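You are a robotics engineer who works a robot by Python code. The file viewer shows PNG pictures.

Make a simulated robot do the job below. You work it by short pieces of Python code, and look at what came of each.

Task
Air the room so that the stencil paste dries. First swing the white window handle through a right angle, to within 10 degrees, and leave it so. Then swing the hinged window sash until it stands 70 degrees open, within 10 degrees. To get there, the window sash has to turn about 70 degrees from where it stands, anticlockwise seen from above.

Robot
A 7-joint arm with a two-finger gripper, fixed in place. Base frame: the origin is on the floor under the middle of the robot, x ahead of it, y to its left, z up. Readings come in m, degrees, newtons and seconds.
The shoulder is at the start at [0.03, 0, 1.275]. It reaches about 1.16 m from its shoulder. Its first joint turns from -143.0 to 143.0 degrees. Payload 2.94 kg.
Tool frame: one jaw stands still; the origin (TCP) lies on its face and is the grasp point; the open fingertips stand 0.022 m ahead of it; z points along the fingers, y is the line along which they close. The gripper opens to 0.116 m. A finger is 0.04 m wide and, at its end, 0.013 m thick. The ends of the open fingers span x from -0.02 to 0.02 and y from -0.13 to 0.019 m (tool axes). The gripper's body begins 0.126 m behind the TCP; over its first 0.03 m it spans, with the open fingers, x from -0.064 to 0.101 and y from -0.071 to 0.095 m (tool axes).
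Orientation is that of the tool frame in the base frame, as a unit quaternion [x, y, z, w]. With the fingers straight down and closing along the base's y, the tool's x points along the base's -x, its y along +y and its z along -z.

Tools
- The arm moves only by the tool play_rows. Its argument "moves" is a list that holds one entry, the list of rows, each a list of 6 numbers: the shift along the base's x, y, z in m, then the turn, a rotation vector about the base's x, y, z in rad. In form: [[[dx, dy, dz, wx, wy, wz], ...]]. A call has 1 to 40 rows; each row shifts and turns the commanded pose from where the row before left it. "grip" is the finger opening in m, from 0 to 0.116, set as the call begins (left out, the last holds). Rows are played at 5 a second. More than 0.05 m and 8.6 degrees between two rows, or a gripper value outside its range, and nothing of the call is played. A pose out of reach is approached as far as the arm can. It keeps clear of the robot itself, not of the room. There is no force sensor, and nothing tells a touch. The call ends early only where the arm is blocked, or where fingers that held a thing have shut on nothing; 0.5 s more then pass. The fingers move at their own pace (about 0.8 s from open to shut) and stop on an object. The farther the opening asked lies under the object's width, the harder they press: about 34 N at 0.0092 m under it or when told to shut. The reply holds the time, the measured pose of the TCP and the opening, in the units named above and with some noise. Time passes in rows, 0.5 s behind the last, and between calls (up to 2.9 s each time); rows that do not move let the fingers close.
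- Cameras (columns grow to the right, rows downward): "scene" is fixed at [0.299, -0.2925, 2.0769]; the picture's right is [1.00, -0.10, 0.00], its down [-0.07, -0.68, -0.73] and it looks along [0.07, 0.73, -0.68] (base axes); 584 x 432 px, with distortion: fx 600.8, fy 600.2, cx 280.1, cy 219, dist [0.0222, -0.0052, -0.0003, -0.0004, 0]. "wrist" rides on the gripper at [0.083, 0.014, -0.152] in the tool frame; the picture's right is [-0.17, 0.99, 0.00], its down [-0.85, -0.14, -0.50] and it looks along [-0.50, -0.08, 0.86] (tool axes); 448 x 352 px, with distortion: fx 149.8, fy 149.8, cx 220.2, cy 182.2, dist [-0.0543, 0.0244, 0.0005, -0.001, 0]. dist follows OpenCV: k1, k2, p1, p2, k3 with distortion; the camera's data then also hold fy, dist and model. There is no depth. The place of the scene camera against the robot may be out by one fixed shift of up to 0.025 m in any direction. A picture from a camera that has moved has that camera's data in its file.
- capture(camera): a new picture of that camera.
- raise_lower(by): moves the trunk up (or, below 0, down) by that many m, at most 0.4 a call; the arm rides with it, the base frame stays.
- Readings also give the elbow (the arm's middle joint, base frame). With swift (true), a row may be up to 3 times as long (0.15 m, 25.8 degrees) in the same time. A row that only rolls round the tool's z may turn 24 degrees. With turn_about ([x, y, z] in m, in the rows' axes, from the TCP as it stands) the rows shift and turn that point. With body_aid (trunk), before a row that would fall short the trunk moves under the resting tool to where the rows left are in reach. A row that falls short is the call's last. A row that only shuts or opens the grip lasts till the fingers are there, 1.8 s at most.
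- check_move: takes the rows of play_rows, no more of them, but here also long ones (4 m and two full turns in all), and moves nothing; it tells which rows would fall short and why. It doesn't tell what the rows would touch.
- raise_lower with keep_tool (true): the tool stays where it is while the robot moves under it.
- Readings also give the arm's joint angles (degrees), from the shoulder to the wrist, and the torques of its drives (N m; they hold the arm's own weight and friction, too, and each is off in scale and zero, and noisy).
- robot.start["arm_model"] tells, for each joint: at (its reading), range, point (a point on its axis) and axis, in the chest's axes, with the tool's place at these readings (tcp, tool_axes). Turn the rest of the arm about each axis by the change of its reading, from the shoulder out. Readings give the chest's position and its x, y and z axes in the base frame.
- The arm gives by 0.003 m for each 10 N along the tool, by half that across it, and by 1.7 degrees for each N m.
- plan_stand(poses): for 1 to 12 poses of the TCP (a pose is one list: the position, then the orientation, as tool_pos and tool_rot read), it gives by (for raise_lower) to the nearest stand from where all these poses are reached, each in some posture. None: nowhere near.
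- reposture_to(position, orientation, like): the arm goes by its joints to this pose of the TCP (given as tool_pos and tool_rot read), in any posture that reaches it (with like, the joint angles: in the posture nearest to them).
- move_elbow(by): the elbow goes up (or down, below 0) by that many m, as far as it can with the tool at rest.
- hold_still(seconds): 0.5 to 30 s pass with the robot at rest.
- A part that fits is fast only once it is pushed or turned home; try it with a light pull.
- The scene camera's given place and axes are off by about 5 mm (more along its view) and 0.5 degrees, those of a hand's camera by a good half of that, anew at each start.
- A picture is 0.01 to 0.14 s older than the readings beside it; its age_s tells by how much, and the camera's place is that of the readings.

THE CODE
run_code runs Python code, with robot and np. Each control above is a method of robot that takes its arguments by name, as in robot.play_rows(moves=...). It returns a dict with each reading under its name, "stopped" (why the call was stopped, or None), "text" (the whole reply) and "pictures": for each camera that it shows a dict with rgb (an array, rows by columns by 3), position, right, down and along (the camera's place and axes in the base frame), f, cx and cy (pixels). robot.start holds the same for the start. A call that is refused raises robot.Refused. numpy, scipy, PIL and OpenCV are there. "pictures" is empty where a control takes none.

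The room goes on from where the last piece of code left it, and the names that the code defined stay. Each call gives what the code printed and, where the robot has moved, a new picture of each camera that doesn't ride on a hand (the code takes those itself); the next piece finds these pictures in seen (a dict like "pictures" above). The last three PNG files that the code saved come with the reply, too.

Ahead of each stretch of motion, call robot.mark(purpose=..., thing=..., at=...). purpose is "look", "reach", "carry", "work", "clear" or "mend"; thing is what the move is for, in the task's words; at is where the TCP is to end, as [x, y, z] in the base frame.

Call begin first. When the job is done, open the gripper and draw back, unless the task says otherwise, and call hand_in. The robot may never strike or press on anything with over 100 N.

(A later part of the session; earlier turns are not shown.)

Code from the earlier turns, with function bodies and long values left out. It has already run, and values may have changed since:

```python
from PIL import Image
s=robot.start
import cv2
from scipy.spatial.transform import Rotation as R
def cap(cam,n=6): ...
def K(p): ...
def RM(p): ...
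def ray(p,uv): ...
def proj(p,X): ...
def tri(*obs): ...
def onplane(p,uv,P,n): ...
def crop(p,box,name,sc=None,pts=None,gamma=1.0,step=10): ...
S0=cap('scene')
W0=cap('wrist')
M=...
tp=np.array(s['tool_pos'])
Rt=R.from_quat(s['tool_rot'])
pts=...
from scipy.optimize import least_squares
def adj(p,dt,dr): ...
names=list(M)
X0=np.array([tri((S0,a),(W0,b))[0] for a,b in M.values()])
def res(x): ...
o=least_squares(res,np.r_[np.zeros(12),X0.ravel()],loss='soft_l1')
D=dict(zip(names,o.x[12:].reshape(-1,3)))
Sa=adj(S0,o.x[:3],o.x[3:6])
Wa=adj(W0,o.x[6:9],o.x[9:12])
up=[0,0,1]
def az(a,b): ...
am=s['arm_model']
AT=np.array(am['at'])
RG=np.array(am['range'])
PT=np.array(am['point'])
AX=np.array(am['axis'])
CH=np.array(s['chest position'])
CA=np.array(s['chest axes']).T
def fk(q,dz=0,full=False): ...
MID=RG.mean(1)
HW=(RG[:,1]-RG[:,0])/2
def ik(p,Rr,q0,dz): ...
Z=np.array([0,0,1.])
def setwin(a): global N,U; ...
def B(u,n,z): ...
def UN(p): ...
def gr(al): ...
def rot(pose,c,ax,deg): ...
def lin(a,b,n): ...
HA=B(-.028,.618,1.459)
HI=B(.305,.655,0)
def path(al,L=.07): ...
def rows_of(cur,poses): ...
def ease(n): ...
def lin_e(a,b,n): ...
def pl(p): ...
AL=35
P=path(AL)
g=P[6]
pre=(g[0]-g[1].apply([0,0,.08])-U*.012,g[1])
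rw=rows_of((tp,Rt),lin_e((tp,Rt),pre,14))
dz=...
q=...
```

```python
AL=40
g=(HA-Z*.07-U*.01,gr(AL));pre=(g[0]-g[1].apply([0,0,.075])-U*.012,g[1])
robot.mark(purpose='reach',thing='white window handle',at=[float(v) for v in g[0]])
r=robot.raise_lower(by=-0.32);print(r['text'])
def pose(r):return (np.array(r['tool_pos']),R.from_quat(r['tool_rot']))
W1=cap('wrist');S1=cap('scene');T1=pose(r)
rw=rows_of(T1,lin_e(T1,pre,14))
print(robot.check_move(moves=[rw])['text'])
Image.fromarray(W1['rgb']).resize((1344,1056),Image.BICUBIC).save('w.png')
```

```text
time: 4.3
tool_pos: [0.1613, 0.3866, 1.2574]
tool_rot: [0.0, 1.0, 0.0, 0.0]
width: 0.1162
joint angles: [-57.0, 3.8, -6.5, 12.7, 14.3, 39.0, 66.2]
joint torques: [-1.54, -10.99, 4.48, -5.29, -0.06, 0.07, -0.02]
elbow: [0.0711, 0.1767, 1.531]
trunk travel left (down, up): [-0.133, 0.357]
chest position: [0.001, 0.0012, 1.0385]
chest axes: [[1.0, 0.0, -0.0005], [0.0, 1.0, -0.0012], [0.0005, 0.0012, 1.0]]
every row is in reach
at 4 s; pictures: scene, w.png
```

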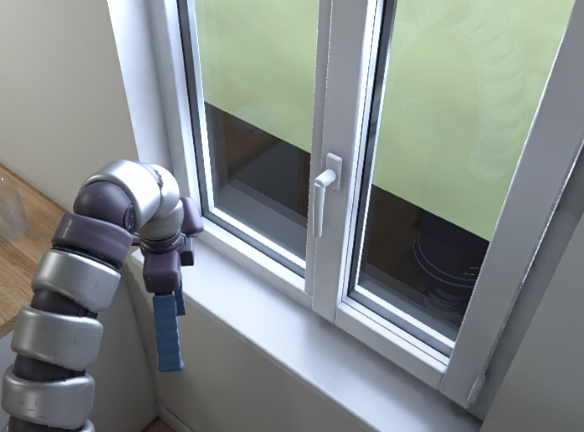

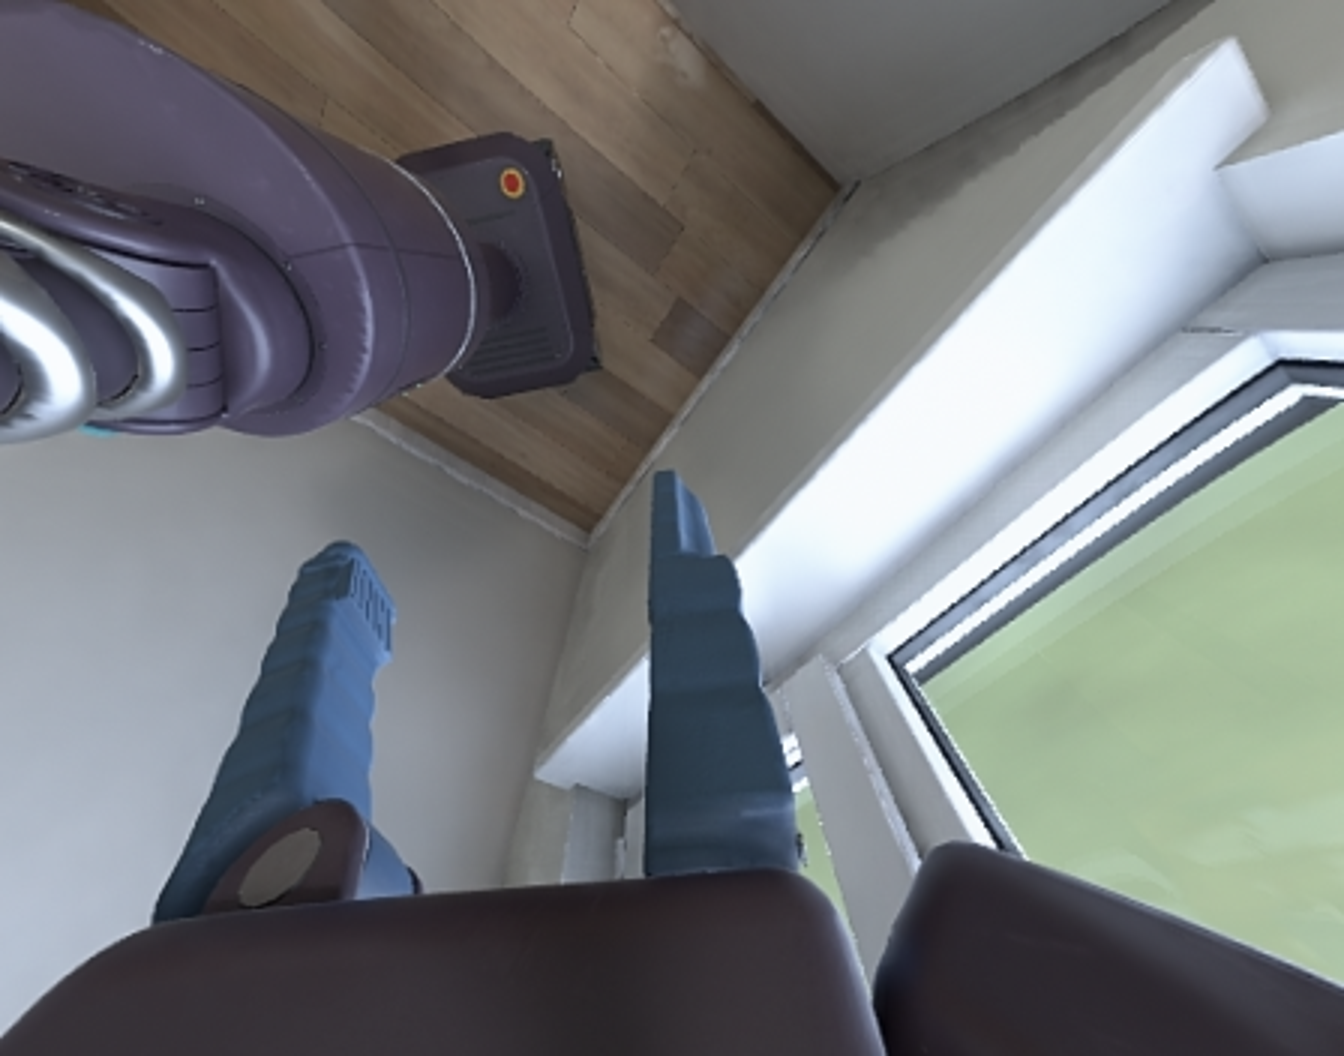

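```python
W1a=adj(W1,o.x[6:9],o.x[9:12])
obs1={'sill_c':(1232,37),'sill_c2':(1269,117),'sill_c3':(1216,168),'sill_c4':(1267,262),'fr':(1255,331),'sash_bl':(820,654)}
err=[]
for k,v in obs1.items():
    e=proj(W1a,D[k])[0]-((np.array(v)+.5)/3-.5);print(k,e);err.append(np.linalg.norm(e))
for uv in[(589,546),(354,420),(589,533),(376,408)]:print(UN(onplane(W1a,(np.array(uv)+.5)/3-.5,[0,0,0],Z)))
if max(err)<5:
    r=robot.play_rows(moves=[rw],grip=0.06);print(r['text'])
    cmd=pre
    W2=cap('wrist');S2=cap('scene');T2=pose(r)
    crop(W2,(150,40,310,260),'a.png',pts=proj(adj(W2,o.x[6:9]*0,o.x[9:12]*0),[D[k] for k in names[:4]]))
    Image.fromarray(W2['rgb']).resize((1344,1056),Image.BICUBIC).save('w.png')
```

```text
sill_c [ 5.9407 -7.2006]
sill_c2 [ 4.981  -4.6375]
sill_c3 [ 4.136  -4.2794]
sill_c4 [ 3.7792 -3.8009]
fr [ 3.2936 -1.1215]
sash_bl [-0.0182 -1.1406]
[0.5913 0.5993 0.    ]
[ 0.6269 -0.2495  0.    ]
[0.545  0.5717 0.    ]
[ 0.549  -0.2032  0.    ]
at 4 s; pictures: none, as the robot has not moved
```

```python
crop(S1,(150,280,200,380),'a.png',pts=proj(Sa,[T1[0]+T1[1].apply(v) for v in[(-.02,0,.022),(.02,0,.022)]]))
crop(W1,(165,200,305,300),'b.png',pts=proj(W1a,list(D.values())))
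crop(W1,(370,0,448,140),'c.png',pts=proj(W1a,list(D.values())),gamma=1.7)
print({k:v for k,v in W1.items() if k!='rgb'})
```

```text
{'position': array([0.0779, 0.4012, 1.4092]), 'right': array([0.1654, 0.9863, 0.0001]), 'down': array([ 0.8519, -0.1429,  0.5039]), 'along': array([ 0.4969, -0.0833, -0.8638]), 'f': 149.8, 'cx': 220.2, 'cy': 182.2, 'fy': 149.8, 'dist': array([-0.0543,  0.0244,  0.0005, -0.001 ,  0.    ]), 'model': 'radial', 'age_s': 0.114}
at 4 s; pictures: a.png, b.png, c.png
```

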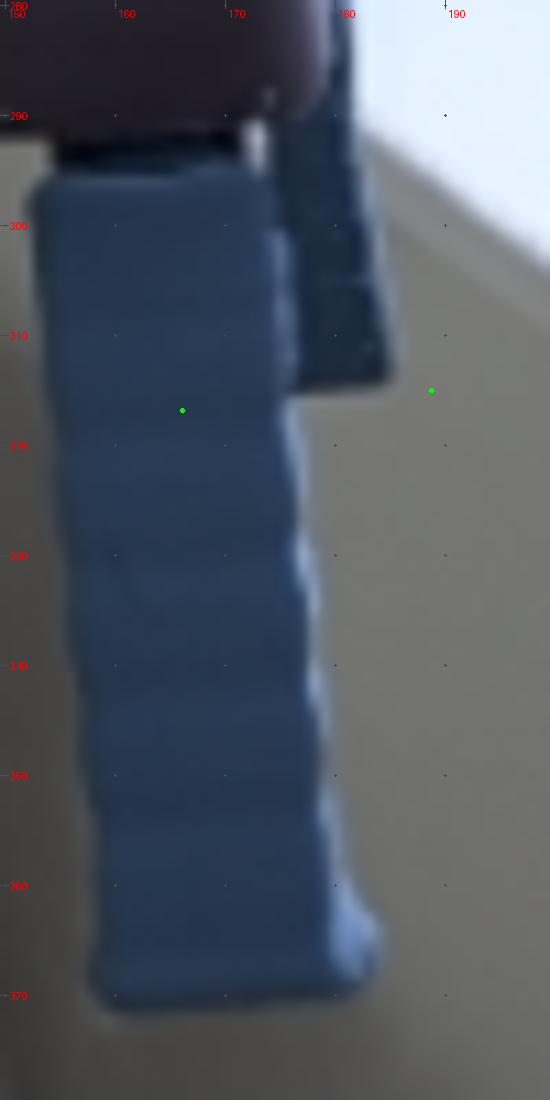

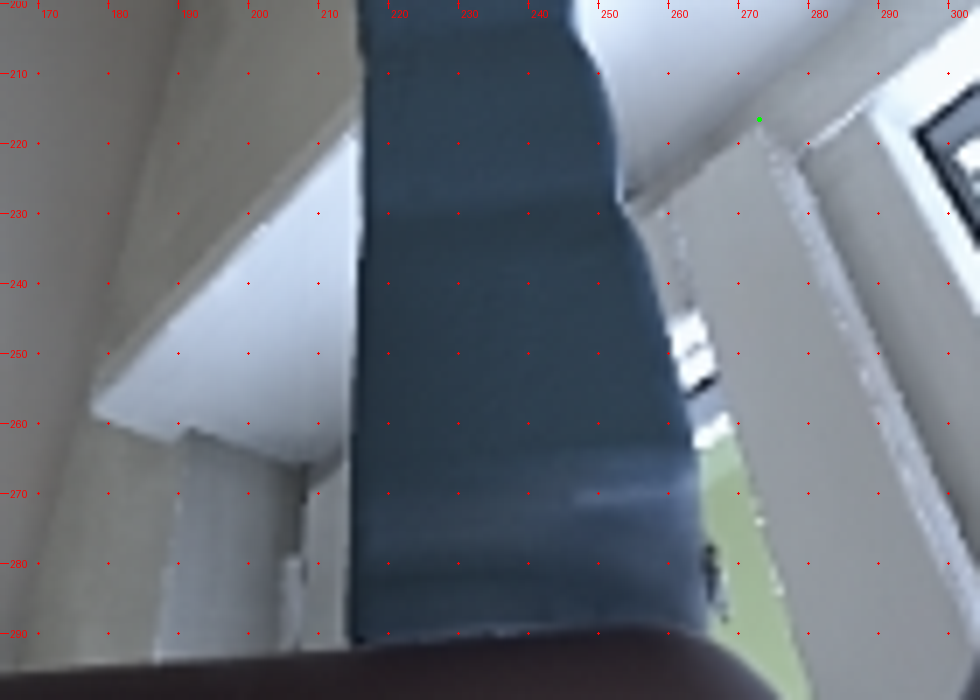

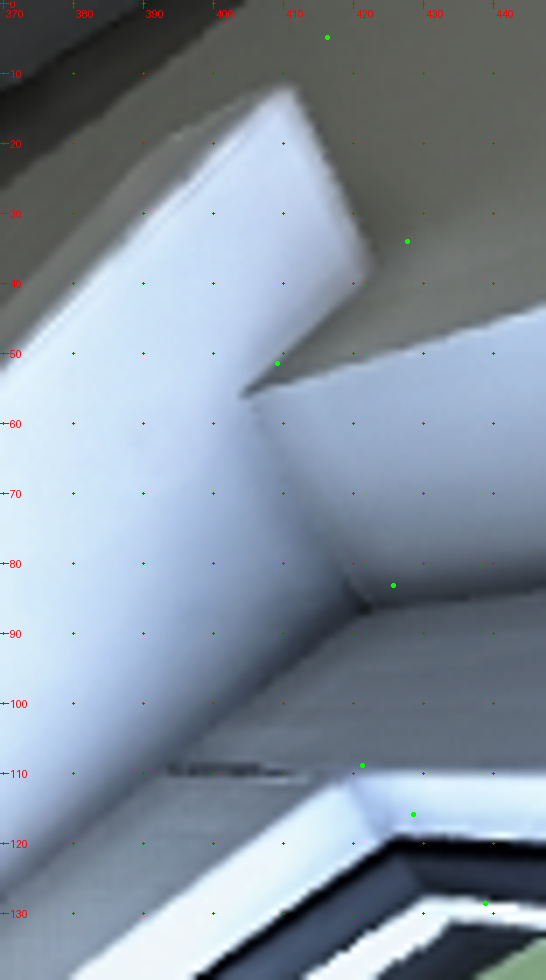

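```python
def adjw(p,dt,dr):
    m=RM(p).T;return adj(p,m@dt,m@dr)
V={'S':S0,'W0':W0,'W1':W1}
OB={k:{'S':a,'W0':b} for k,(a,b) in M.items()}
del OB['counter2'];del OB['fr3']
for k,v in dict(sill_c=(410.7,11.5),sill_c2=(423,38),sill_c3=(404,56),sill_c4=(422,86.5),fr=(418.7,110.3),fr2=(425.5,118.7),sash_bl=(272.8,217.8)).items():OB[k]['W1']=v
OB['sill_r']={'W0':(190,209.5),'W1':(177.5,258)}
OB['sill_r3']={'W0':(200,211.5),'W1':(192,260.5)}
OB['mul']={'W0':(267,171),'W1':(295.3,218.5)}
KN=[(pts[3],(161.5,177.4)),(T1[0]+T1[1].apply((-.02,0,.022)),(185.3,314.3))]
def ba():
    nm=list(OB);X0=np.array([tri(*[(V[v],uv) for v,uv in OB[k].items()])[0] for k in nm]);wv=[v for v in V if v!='S'];n0=12+6*len(wv)
    def cams(x):
        C={'S':adj(S0,x[:3],x[3:6])}
        for i,v in enumerate(wv):e=x[12+6*i:18+6*i];C[v]=adjw(V[v],x[6:9]+e[:3],x[9:12]+e[3:])
        return C
    def res(x):
        C=cams(x);D=dict(zip(nm,x[n0:].reshape(-1,3)))
        r=[x[:3]/.014,x[3:6]/.007,x[6:9]/.002,x[9:12]/.004,(x[12:n0].reshape(-1,6)/np.r_[[.0007]*3,[.002]*3]).ravel()]
        for k in nm:
            for v,uv in OB[k].items():r.append((proj(C[v],D[k])[0]-uv)/(.9 if v=='S' else .7))
        for X,uv in KN:r.append((proj(C['S'],X)[0]-uv)/2)
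        r.append((proj(C['W0'],pts[4])[0]-(217.3,156.5))/1.)
        r.append([(D['sill_c'][2]-D[k][2])/.001 for k in nm if k.startswith('sill')])
        r.append((D['lever_top']-D['lever_tip'])[:2]/.003)
        return np.concatenate(r)
    o=least_squares(res,np.r_[np.zeros(n0),X0.ravel()],loss='soft_l1',x_scale=.003)
    print(o.x[:n0],o.cost)
    return o.x,cams(o.x),dict(zip(nm,o.x[n0:].reshape(-1,3)))
xx,C,D=ba()
for k in D:print(k,UN(D[k]),{v:(proj(C[v],D[k])[0]-uv).round(1).tolist() for v,uv in OB[k].items()})
print([proj(C['S'],X)[0]-uv for X,uv in KN],az(D['sill_c'],D['sill_r']))
```

```text
[-0.0076  0.0018  0.0194 -0.0032  0.0042  0.0075 -0.001  -0.0003 -0.0002
 -0.0051 -0.0004  0.0016 -0.0001  0.0001  0.0001 -0.0025 -0.0004  0.0009
  0.     -0.0002 -0.0001  0.0008  0.0003 -0.0004] 9.765431908058284
plate_top [-0.0273  0.6588  1.4949] {'S': [0.1, -0.3], 'W0': [-0.2, -0.2]}
lever_top [-0.0266  0.6164  1.463 ] {'S': [0.4, -0.0], 'W0': [0.5, -0.2]}
neck_front_top [-0.0271  0.6193  1.4718] {'S': [-0.0, 0.0], 'W0': [0.0, 0.0]}
lever_tip [-0.028   0.6215  1.3398] {'S': [-0.7, 0.2], 'W0': [-0.4, 0.5]}
hinge_top [0.3087 0.6583 1.184 ] {'S': [-0.2, 0.2], 'W0': [0.3, 0.5]}
sill_c [-0.5195  0.5379  1.0271] {'S': [-0.3, 0.0], 'W0': [0.1, 0.6], 'W1': [-0.0, -0.1]}
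sill_c2 [-0.5196  0.5951  1.0271] {'S': [-0.4, -0.1], 'W0': [0.0, -0.1], 'W1': [0.0, 0.1]}
sill_c3 [-0.4949  0.5965  1.0271] {'S': [0.2, 0.9], 'W0': [-0.0, 0.4], 'W1': [0.2, -0.1]}
sill_c4 [-0.4942  0.6827  1.0272] {'S': [0.5, -0.1], 'W0': [0.0, 0.0], 'W1': [-0.1, -0.3]}
fr [-0.4412  0.6803  1.0776] {'S': [-0.8, 0.3], 'W0': [0.6, 0.2], 'W1': [-0.1, 0.2]}
fr2 [-0.444   0.7111  1.0751] {'S': [0.0, -0.0], 'W0': [-0.1, 0.4], 'W1': [0.0, -0.2]}
counter [-0.6823  0.5944  0.9031] {'S': [0.1, -0.0], 'W0': [-0.1, -0.1]}
sash_bl [-0.0557  0.6623  1.0669] {'S': [0.4, -0.6], 'W0': [-0.4, -0.6], 'W1': [-0.2, -0.1]}
sill_r [0.3693 0.5391 1.0271] {'W0': [-0.0, -0.1], 'W1': [0.0, 0.1]}
sill_r3 [0.3478 0.5982 1.0271] {'W0': [0.1, 0.0], 'W1': [-0.1, -0.0]}
mul [-0.102   0.7048  1.0843] {'W0': [-0.2, 0.1], 'W1': [0.1, -0.1]}
[array([ 0.1386, -1.4475]), array([ 1.3969, -0.1299])] -45.024026656725574
at 4 s; pictures: none, as the robot has not moved
```

```python
HA=B(-.027,.620,1.460)
g=(HA-Z*.07-U*.01,gr(AL));pre=(g[0]-g[1].apply([0,0,.07])-U*.012,g[1])
robot.mark(purpose='reach',thing='white window handle',at=[float(v) for v in g[0]])
rw=rows_of(T1,lin_e(T1,pre,14))
r=robot.play_rows(moves=[rw],grip=0.06);print(r['text'],pl(pre))
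cmd=pre
W2=cap('wrist');S2=cap('scene');T2=pose(r)
crop(W2,(150,150,270,290),'a.png',pts=proj(adjw(W2,xx[6:9],xx[9:12]),list(D.values())))
Image.fromarray(W2['rgb']).resize((1344,1056),Image.BICUBIC).save('w.png')
```

```text
time: 8.2
tool_pos: [0.3658, 0.4341, 1.4339]
tool_rot: [-0.347, 0.837, 0.16, 0.392]
width: 0.0602
joint angles: [-53.6, 0.1, -2.1, 14.9, -4.3, 23.5, 10.2]
joint torques: [-1.72, -9.25, 1.83, -6.45, -0.47, -1.08, -0.12]
elbow: [0.0748, 0.0957, 1.5532]
joints allow a turn about the tool's z of: [180.0, -200.0]
trunk travel left (down, up): [-0.133, 0.357]
chest position: [0.001, 0.0008, 1.0388]
chest axes: [[1.0, 0.0, -0.0006], [0.0, 1.0, -0.0008], [0.0006, 0.0008, 1.0]] [0.3665996066689453, 0.43449799627009944, 1.4349951326780577, -0.34609814389321325, 0.8376215611103516, 0.16138821497063602, 0.390589348581502]
at 8 s; pictures: scene, a.png, w.png
```

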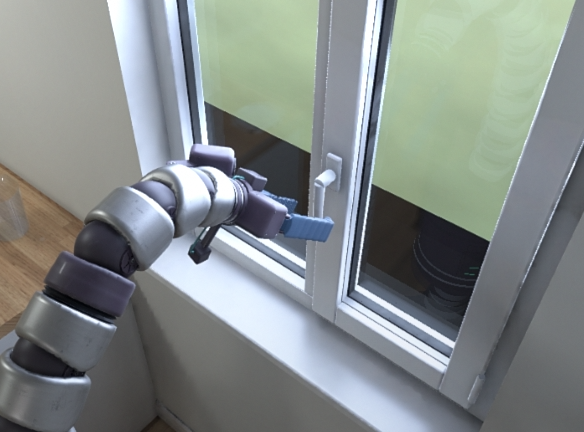

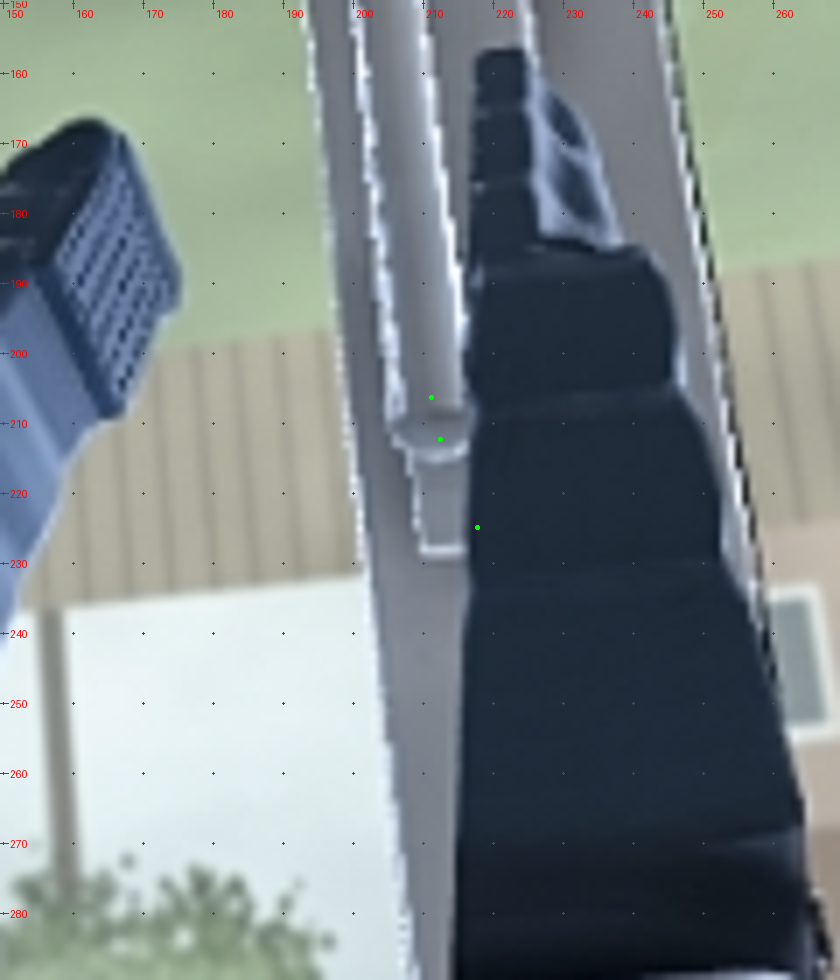

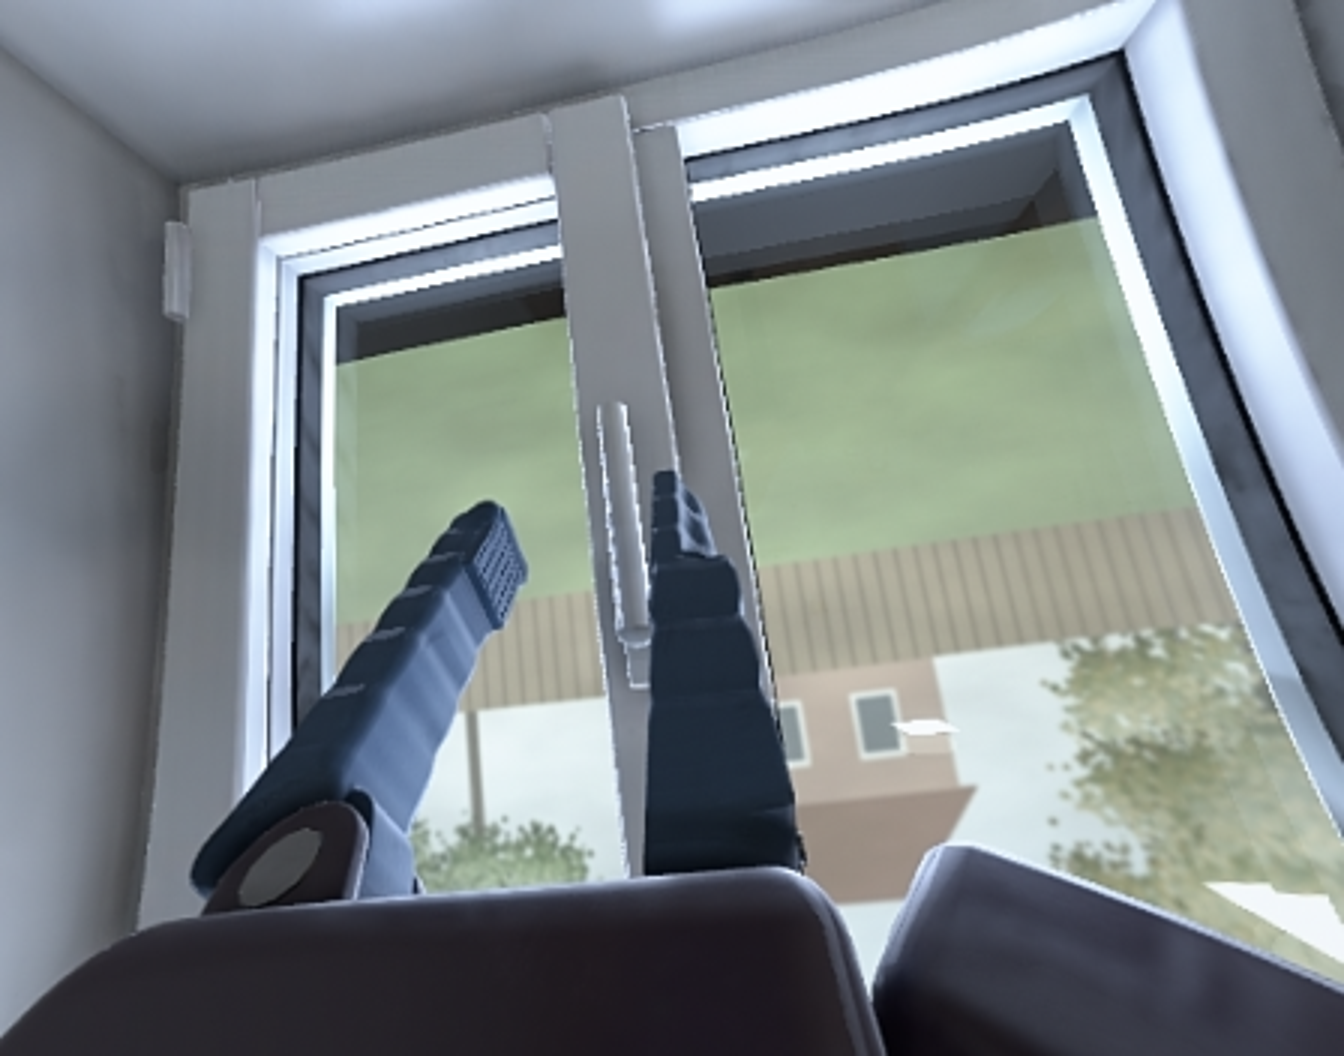

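```python
pp=proj(adjw(W2,xx[6:9],xx[9:12]),list(D.values()))
crop(W2,(170,20,250,150),'a.png',pts=pp)
crop(W2,(40,45,130,125),'b.png',pts=pp)
crop(S2,(260,150,350,250),'c.png',pts=proj(C['S'],[T2[0]+T2[1].apply(v) for v in[(-.02,0,.022),(.02,0,.022)]]))
```

```text
at 8 s; pictures: a.png, b.png, c.png
```

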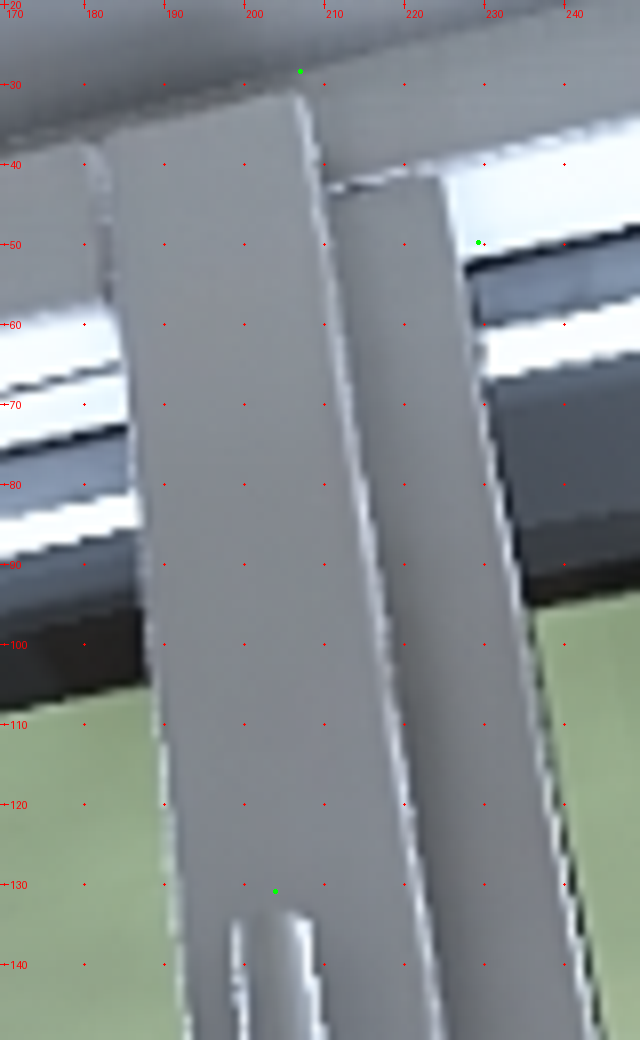

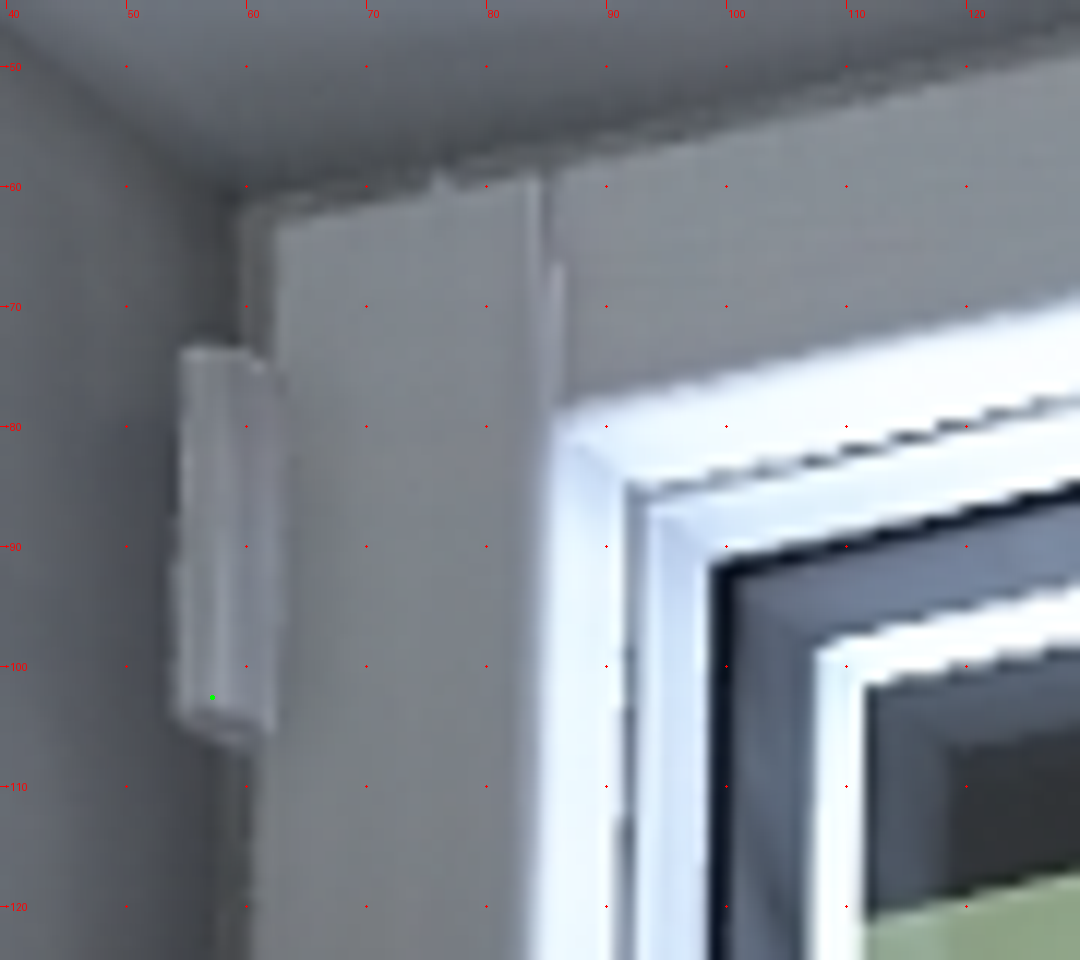

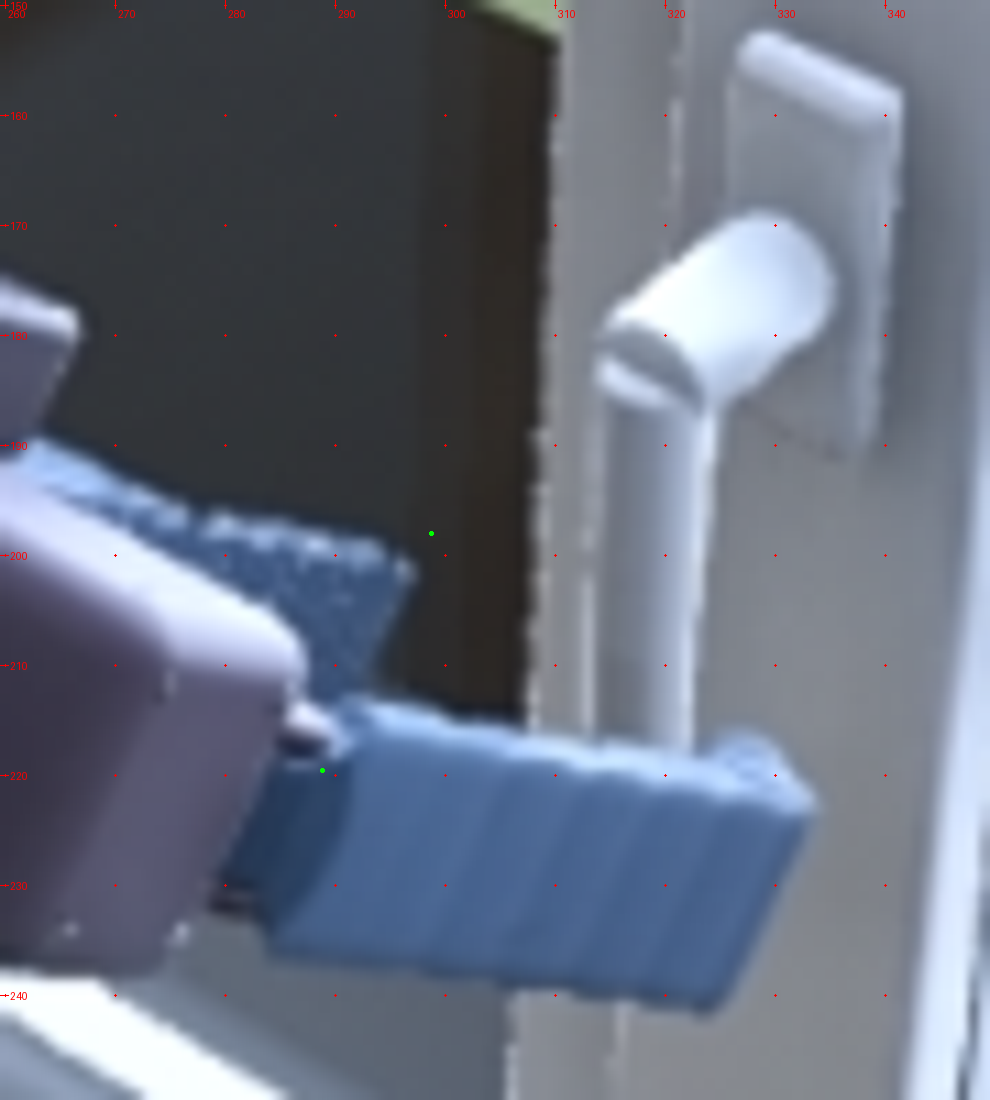

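```python
V['W2']=W2
OB.pop('mul',None)
for k,v in dict(lever_tip=(203.3,133.3),lever_top=(210.8,209.3),neck_front_top=(212,215.2),hinge_top=(58.2,105),sash_bl=(207.3,31),fr2=(374.5,16.5)).items():OB[k]['W2']=v
OB['plate_tr']={'S':(339.5,160.3),'W0':(271.3,256),'W2':(209.5,228.3)}
OB['gl_r']={'S':(452.5,359),'W2':(98.7,90.8)};del OB['gl_r']
OB['sash_br']={'S':(466.5,408.5),'W2':(62.3,63.5)}
OB['sash_j']={'S':(438,390),'W2':(84.7,59)}
OB['sash_j2']={'S':(334,323.3),'W2':(181.7,36.7)}
OB['hinge_bot']={'S':(471,400.8),'W2':(58.7,74.5)}
KN=[(tp+Rt.apply((-.017,0,.022)),(161.5,177.4)),(T1[0]+T1[1].apply((-.017,0,.022)),(185.3,314.3)),(T2[0]+T2[1].apply((-.017,0,.022)),(297.3,201))]
pts[4]=tp+Rt.apply((.018,0,.022))
xx,C,D=ba()
for k in D:print(k,UN(D[k]),{v:(proj(C[v],D[k])[0]-uv).round(1).tolist() for v,uv in OB[k].items()})
print([proj(C['S'],X)[0]-uv for X,uv in KN],az(D['sill_c'],D['sill_r']),az(D['sash_bl'],D['sash_br']))
for uv in[(198.5,140),(209.3,140),(202.3,180),(214.7,180)]:print(UN(onplane(C['W2'],uv,D['lever_tip'],N)))
```

```text
[-0.0115 -0.0007  0.0215 -0.0011  0.0005  0.0067 -0.0006  0.0008 -0.0019
 -0.0029  0.0004  0.0031 -0.0003  0.0006 -0.     -0.004  -0.0004  0.0013
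  0.     -0.     -0.0001  0.      0.0002 -0.0002  0.0002 -0.0004 -0.0001
  0.0015  0.0004 -0.0003] 11.93462557056219
plate_top [-0.0277  0.6579  1.4983] {'S': [0.1, -0.2], 'W0': [-0.1, -0.1]}
lever_top [-0.0267  0.6149  1.4673] {'S': [0.3, -0.2], 'W0': [0.2, 0.1], 'W2': [0.0, -0.2]}
neck_front_top [-0.0271  0.6178  1.4761] {'S': [-0.0, -0.1], 'W0': [-0.3, 0.3], 'W2': [0.1, -0.2]}
lever_tip [-0.0278  0.6207  1.3435] {'S': [-0.6, 0.3], 'W0': [-0.6, 0.6], 'W2': [0.1, 0.0]}
hinge_top [0.3089 0.6594 1.1866] {'S': [-0.1, 0.1], 'W0': [0.4, 0.7], 'W2': [-0.0, -0.1]}
sill_c [-0.5208  0.5395  1.0288] {'S': [-0.3, -0.1], 'W0': [0.1, 0.4], 'W1': [-0.0, -0.1]}
sill_c2 [-0.5208  0.5969  1.0288] {'S': [-0.4, -0.2], 'W0': [0.0, -0.2], 'W1': [-0.0, 0.2]}
sill_c3 [-0.496   0.5982  1.0288] {'S': [0.2, 0.8], 'W0': [-0.0, 0.3], 'W1': [0.2, -0.1]}
sill_c4 [-0.4953  0.6848  1.0288] {'S': [0.5, -0.1], 'W0': [0.0, -0.0], 'W1': [-0.1, -0.2]}
fr [-0.4417  0.6817  1.0798] {'S': [-0.7, 0.3], 'W0': [0.5, 0.1], 'W1': [-0.0, 0.2]}
fr2 [-0.445   0.714   1.0764] {'S': [0.4, -0.1], 'W0': [0.1, 0.4], 'W1': [0.1, -0.1], 'W2': [0.0, -0.2]}
counter [-0.685   0.5975  0.9027] {'S': [0.1, -0.0], 'W0': [-0.1, -0.1]}
sash_bl [-0.0564  0.6632  1.0686] {'S': [0.1, -0.5], 'W0': [-0.3, -0.7], 'W1': [0.0, -0.2], 'W2': [-0.3, 0.1]}
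sill_r [0.3683 0.539  1.0287] {'W0': [-0.0, -0.2], 'W1': [0.0, 0.2]}
sill_r3 [0.3471 0.5981 1.0288] {'W0': [0.1, -0.1], 'W1': [-0.1, 0.1]}
plate_tr [-0.0142  0.6545  1.4988] {'S': [0.1, 0.2], 'W0': [-0.1, 0.2], 'W2': [0.2, -0.0]}
sash_br [0.3064 0.6623 1.0713] {'S': [0.1, -0.2], 'W2': [-0.0, -0.1]}
sash_j [0.247  0.6611 1.0725] {'S': [-0.0, 0.0], 'W2': [0.0, 0.0]}
sash_j2 [0.0027 0.6595 1.0737] {'S': [-0.1, 0.2], 'W2': [0.0, 0.1]}
hinge_bot [0.3091 0.6582 1.1065] {'S': [0.0, -0.0], 'W2': [-0.0, -0.0]}
[array([-0.6314, -0.2591]), array([0.0462, 0.7824]), array([ 1.0658, -0.0743])] -45.13248143487301 -45.245983420456106
[-0.0184  0.6207  1.3538]
[-0.0362  0.6207  1.3571]
[-0.0176  0.6207  1.4212]
[-0.0369  0.6207  1.4241]
at 8 s; pictures: none, as the robot has not moved
```

```python
HA=B(-.0272,.617,1.4642);HI=B(.309,.659,0)
g=(HA-Z*.075-U*.009,gr(AL))
robot.mark(purpose='reach',thing='white window handle',at=[float(v) for v in g[0]])
g1=(g[0]-U*.003,g[1])
r=robot.play_rows(moves=[rows_of(cmd,lin_e(cmd,g1,6))],grip=0.045);print(r['text']);cmd=g1
if not r['stopped']:
    r=robot.play_rows(moves=[rows_of(cmd,lin(cmd,g,2)+[g,g])],grip=0.0);print(r['text']);cmd=g
print(UN(r['tool_pos']),UN(g[0]))
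tq0=np.array(r['joint torques'])
W3=cap('wrist');S3=cap('scene')
crop(W3,(150,90,290,290),'a.png');crop(S3,(240,140,370,260),'b.png')
turn=[rot(g,HA,-N,d) for d in np.arange(7.5,91,7.5)]
sw=[rot(turn[-1],HI,Z,d) for d in range(5,71,5)]
print(robot.check_move(moves=[rows_of(cmd,turn+sw+[(sw[-1][0]-sw[-1][1].apply([0,0,.08]),sw[-1][1])])])['text'])
```

```text
time: 9.9
tool_pos: [0.4077, 0.4616, 1.3906]
tool_rot: [-0.346, 0.838, 0.161, 0.391]
width: 0.0453
joint angles: [-52.5, 1.5, -1.2, 16.2, -5.0, 20.3, 9.4]
joint torques: [-1.48, -11.4, 1.9, -6.96, -0.41, -0.93, -0.09]
elbow: [0.1093, 0.1185, 1.5358]
joints allow a turn about the tool's z of: [180.0, -200.0]
trunk travel left (down, up): [-0.133, 0.357]
chest position: [0.0012, 0.0009, 1.0388]
chest axes: [[1.0, 0.0, -0.0007], [0.0, 1.0, -0.0009], [0.0007, 0.0009, 1.0]]
time: 10.8
tool_pos: [0.4111, 0.46, 1.3884]
tool_rot: [-0.347, 0.838, 0.162, 0.388]
width: 0.0157
joint angles: [-52.5, 1.5, -0.9, 16.3, -5.2, 20.3, 8.8]
joint torques: [-1.32, -8.23, 1.73, -2.65, -0.38, 1.14, -0.01]
elbow: [0.1085, 0.1174, 1.5402]
joints allow a turn about the tool's z of: [180.0, -200.0]
trunk travel left (down, up): [-0.133, 0.357]
chest position: [0.0013, 0.0011, 1.0388]
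chest axes: [[1.0, 0.0001, -0.0008], [-0.0001, 1.0, -0.0011], [0.0008, 0.0011, 1.0]]
[-0.0357  0.6159  1.3884] [-0.0362  0.617   1.3892]
every row is in reach
at 11 s; pictures: scene, a.png, b.png
```

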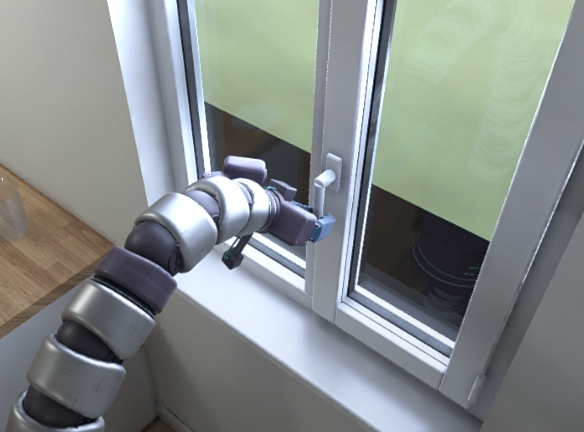

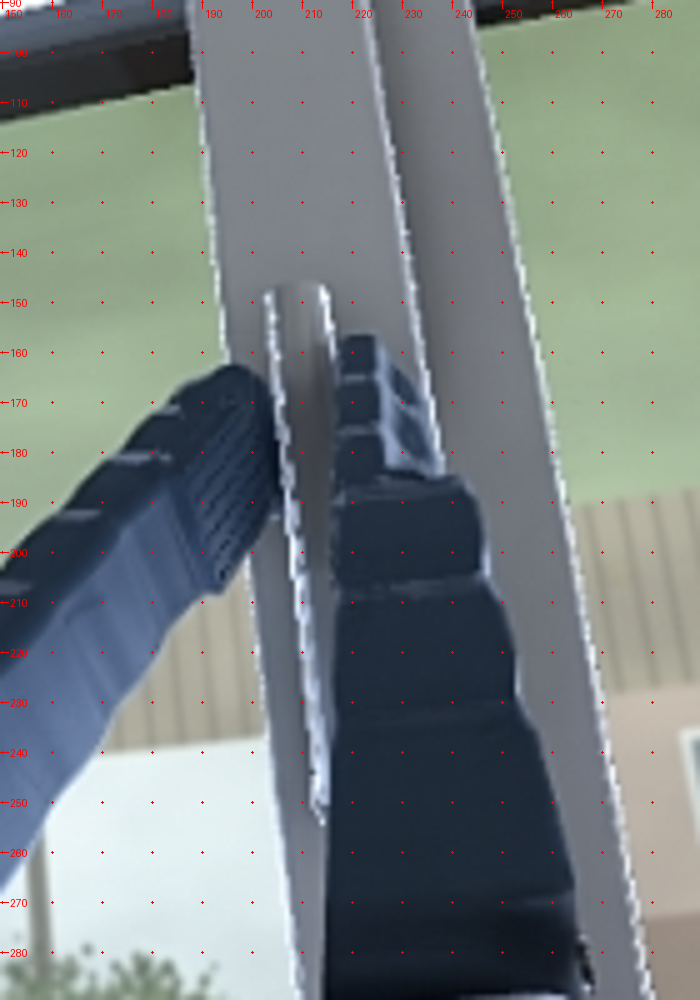

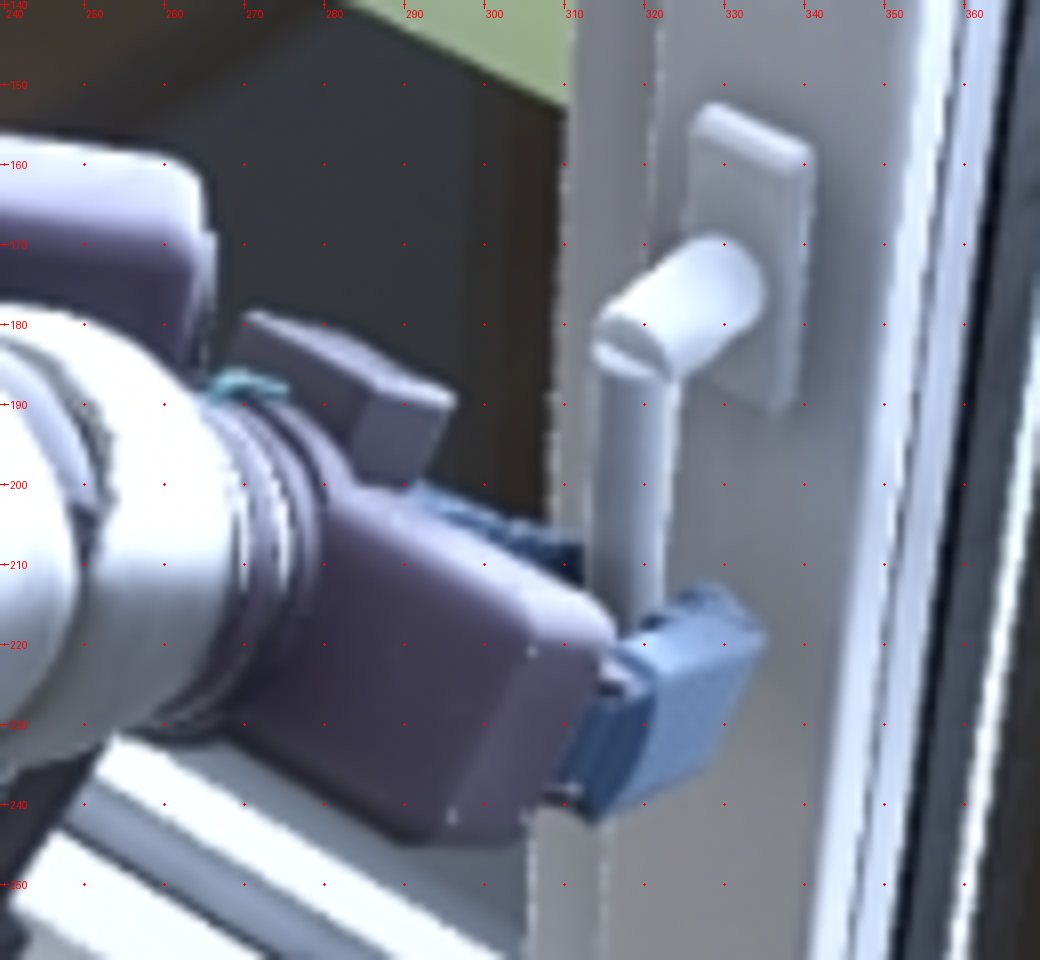

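```python
def herr(r,c):
    T=pose(r);return UN(T[0]-c[0])*1000,np.degrees(UN((T[1]*c[1].inv()).as_rotvec()))
h=rot(g,HA,-N,90)
robot.mark(purpose='work',thing='white window handle',at=[float(v) for v in h[0]])
ps=[rot(g,HA,-N,d) for d in(2,5.5,10)]
r=robot.play_rows(moves=[rows_of(cmd,ps)]);cmd=ps[-1];print(r['text']);e=herr(r,cmd);print(e)
if not r['stopped'] and np.linalg.norm(e[0])<4 and r['width']<0.0185 and abs(r['joint torques'][0]-tq0[0])<16:
    ps=[rot(g,HA,-N,d) for d in(14,20,27,34,41,48,55,62,69,76,82,87,90)]
    r=robot.play_rows(moves=[rows_of(cmd,ps)]);cmd=ps[-1];print(r['text']);print(herr(r,cmd))
W4=cap('wrist');S4=cap('scene')
crop(W4,(130,90,310,290),'a.png');crop(S4,(260,110,400,260),'b.png')
```

```text
time: 11.9
tool_pos: [0.4134, 0.4569, 1.3874]
tool_rot: [-0.373, 0.824, 0.11, 0.411]
width: 0.0176
joint angles: [-51.6, 1.4, -2.8, 16.4, -7.0, 20.3, 6.7]
joint torques: [10.44, -20.07, 5.14, -9.38, -8.3, 1.83, -0.96]
elbow: [0.095, 0.1256, 1.5387]
joints allow a turn about the tool's z of: [180.0, -190.0]
trunk travel left (down, up): [-0.133, 0.357]
chest position: [-0.0011, 0.0041, 1.0381]
chest axes: [[1.0, 0.0007, 0.0006], [-0.0007, 1.0, -0.0036], [-0.0006, 0.0036, 1.0]]
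(array([-8.7935, -1.6596, -1.3766]), array([-0.0057,  2.7941,  0.4463]))
at 12 s; pictures: scene, a.png, b.png
```

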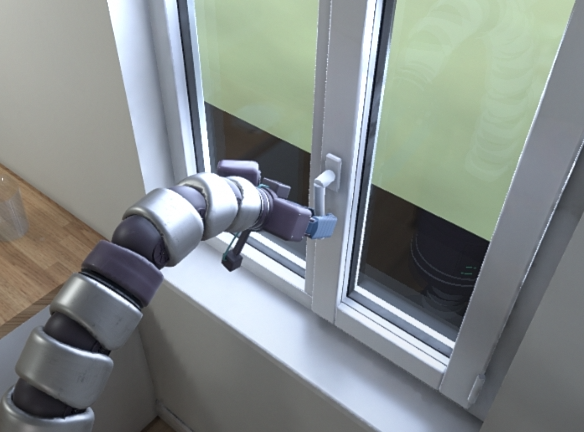

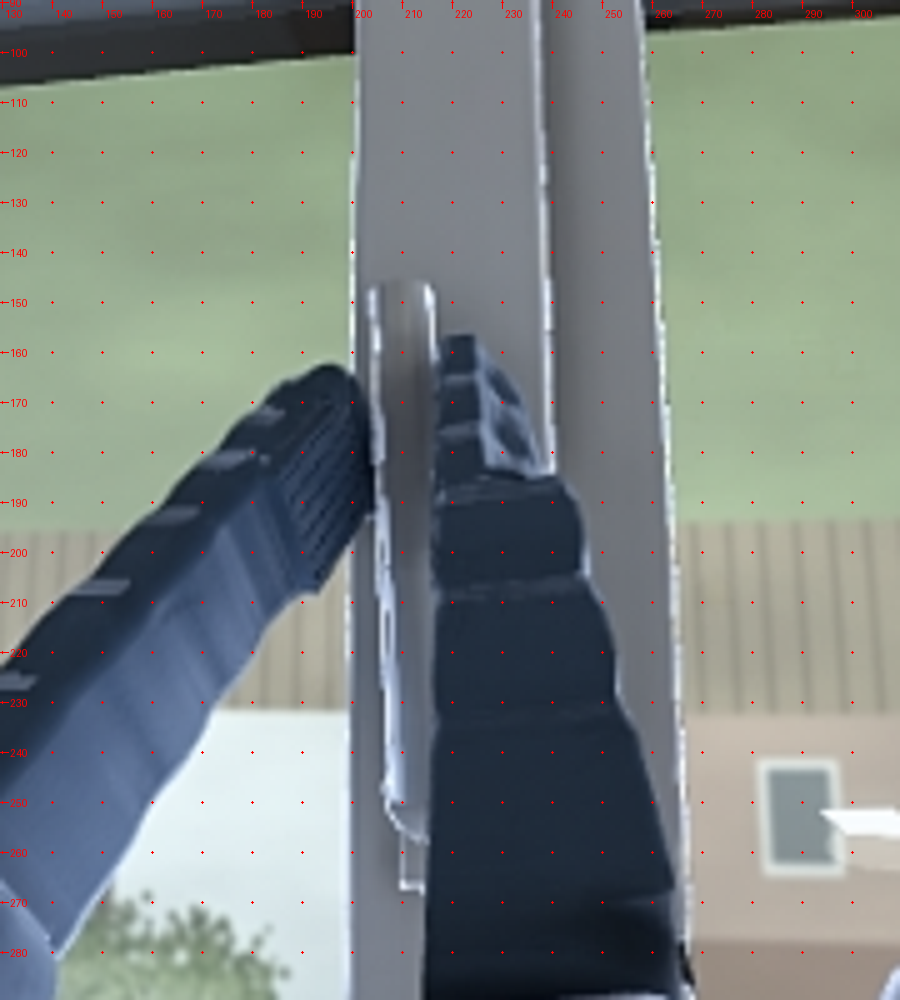

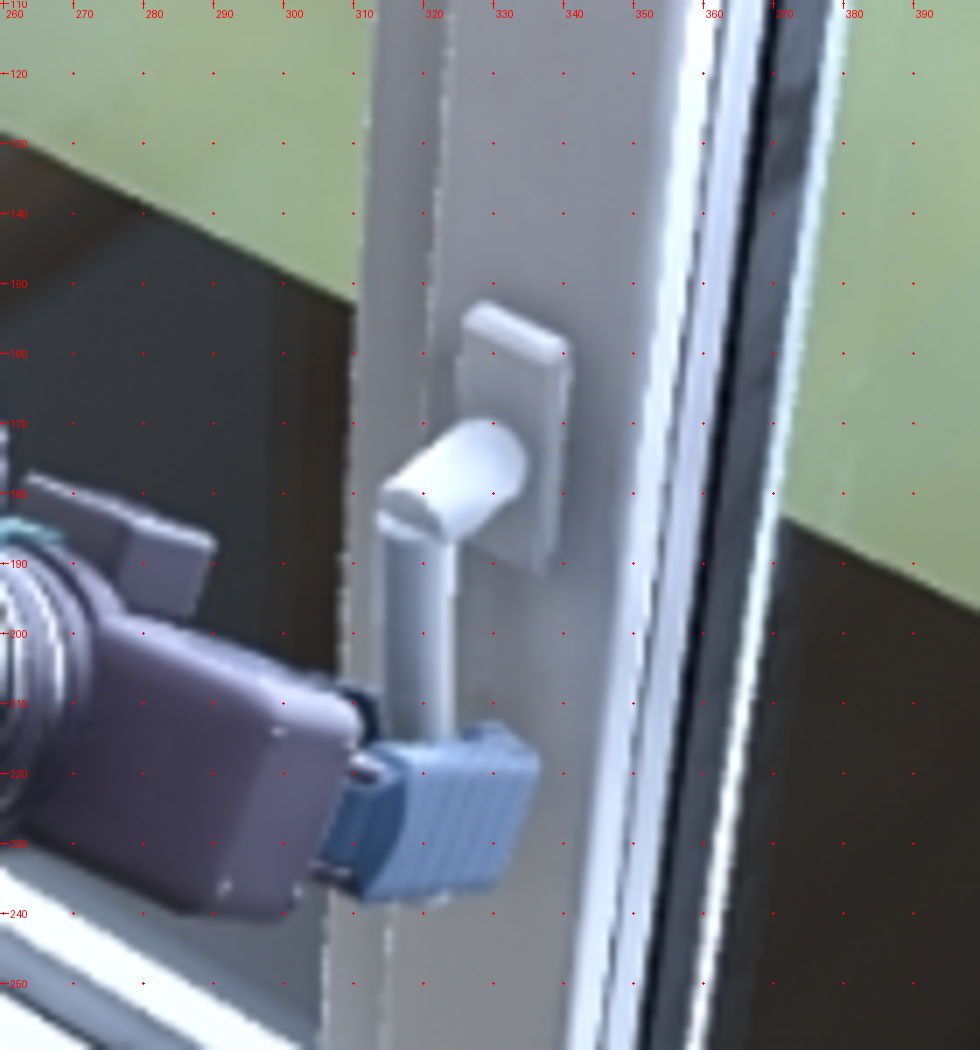

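```python
def jac(q,dz=-.32):
    p0,R0=fk(q,dz);J=[]
    for i in range(7):
        d=np.array(q,float);d[i]+=.01;p1,R1=fk(d,dz)
        w=R.from_matrix(R1@R0.T).as_rotvec();J.append(np.r_[UN(p1-p0),UN(w)]/np.linalg.norm(w))
    return np.array(J)
tqf=np.array([-1.48, -11.4, 1.9, -6.96, -0.41, -0.93, -0.09])
J=jac(r['joint angles']);print(J)
dt=np.array(r['joint torques'])-tqf
wr=np.linalg.lstsq(J,dt,rcond=None)[0];print(wr,J@wr-dt)
for nm,W in(('3',W3),('4',W4)):
    Wc=adjw(W,xx[6:9],xx[9:12])
    us=np.arange(-.08,.03,.0002);zs=np.arange(1.51,1.32,-.0002)
    G=np.array([B(u,.617,z) for z in zs for u in us]);m=proj(Wc,G).reshape(len(zs),len(us),2).astype(np.float32)
    globals()['im'+nm]=cv2.remap(W['rgb'],m[...,0],m[...,1],cv2.INTER_CUBIC)
Image.fromarray(np.hstack([im3,im4])).save('a.png')
m=proj(C['S'],G).reshape(len(zs),len(us),2).astype(np.float32)
Image.fromarray(np.hstack([cv2.remap(S['rgb'],m[...,0],m[...,1],cv2.INTER_CUBIC) for S in(S0,S3,S4)])).save('b.png')
```

```text
[[ 0.5486  0.0385  0.     -0.     -0.     -1.    ]
 [-0.0208  0.1765 -0.5361 -0.9931 -0.1169 -0.    ]
 [ 0.0804  0.007  -0.0336 -0.1166  0.9905 -0.0731]
 [ 0.066  -0.1975 -0.4188 -0.9876 -0.1235 -0.0975]
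 [-0.3306 -0.0269 -0.0715 -0.1498  0.9272  0.3434]
 [ 0.0559 -0.1663 -0.196  -0.9743 -0.0794 -0.2106]
 [ 0.0001 -0.0001 -0.0001  0.0739  0.7707 -0.6328]]
[26.5473 -3.0412 26.2545 -6.6723  1.252   2.3314] [ 0.1941 -0.0139 -0.1626 -0.0148  0.2797 -0.0044 -0.1324]
at 12 s; pictures: a.png, b.png
```

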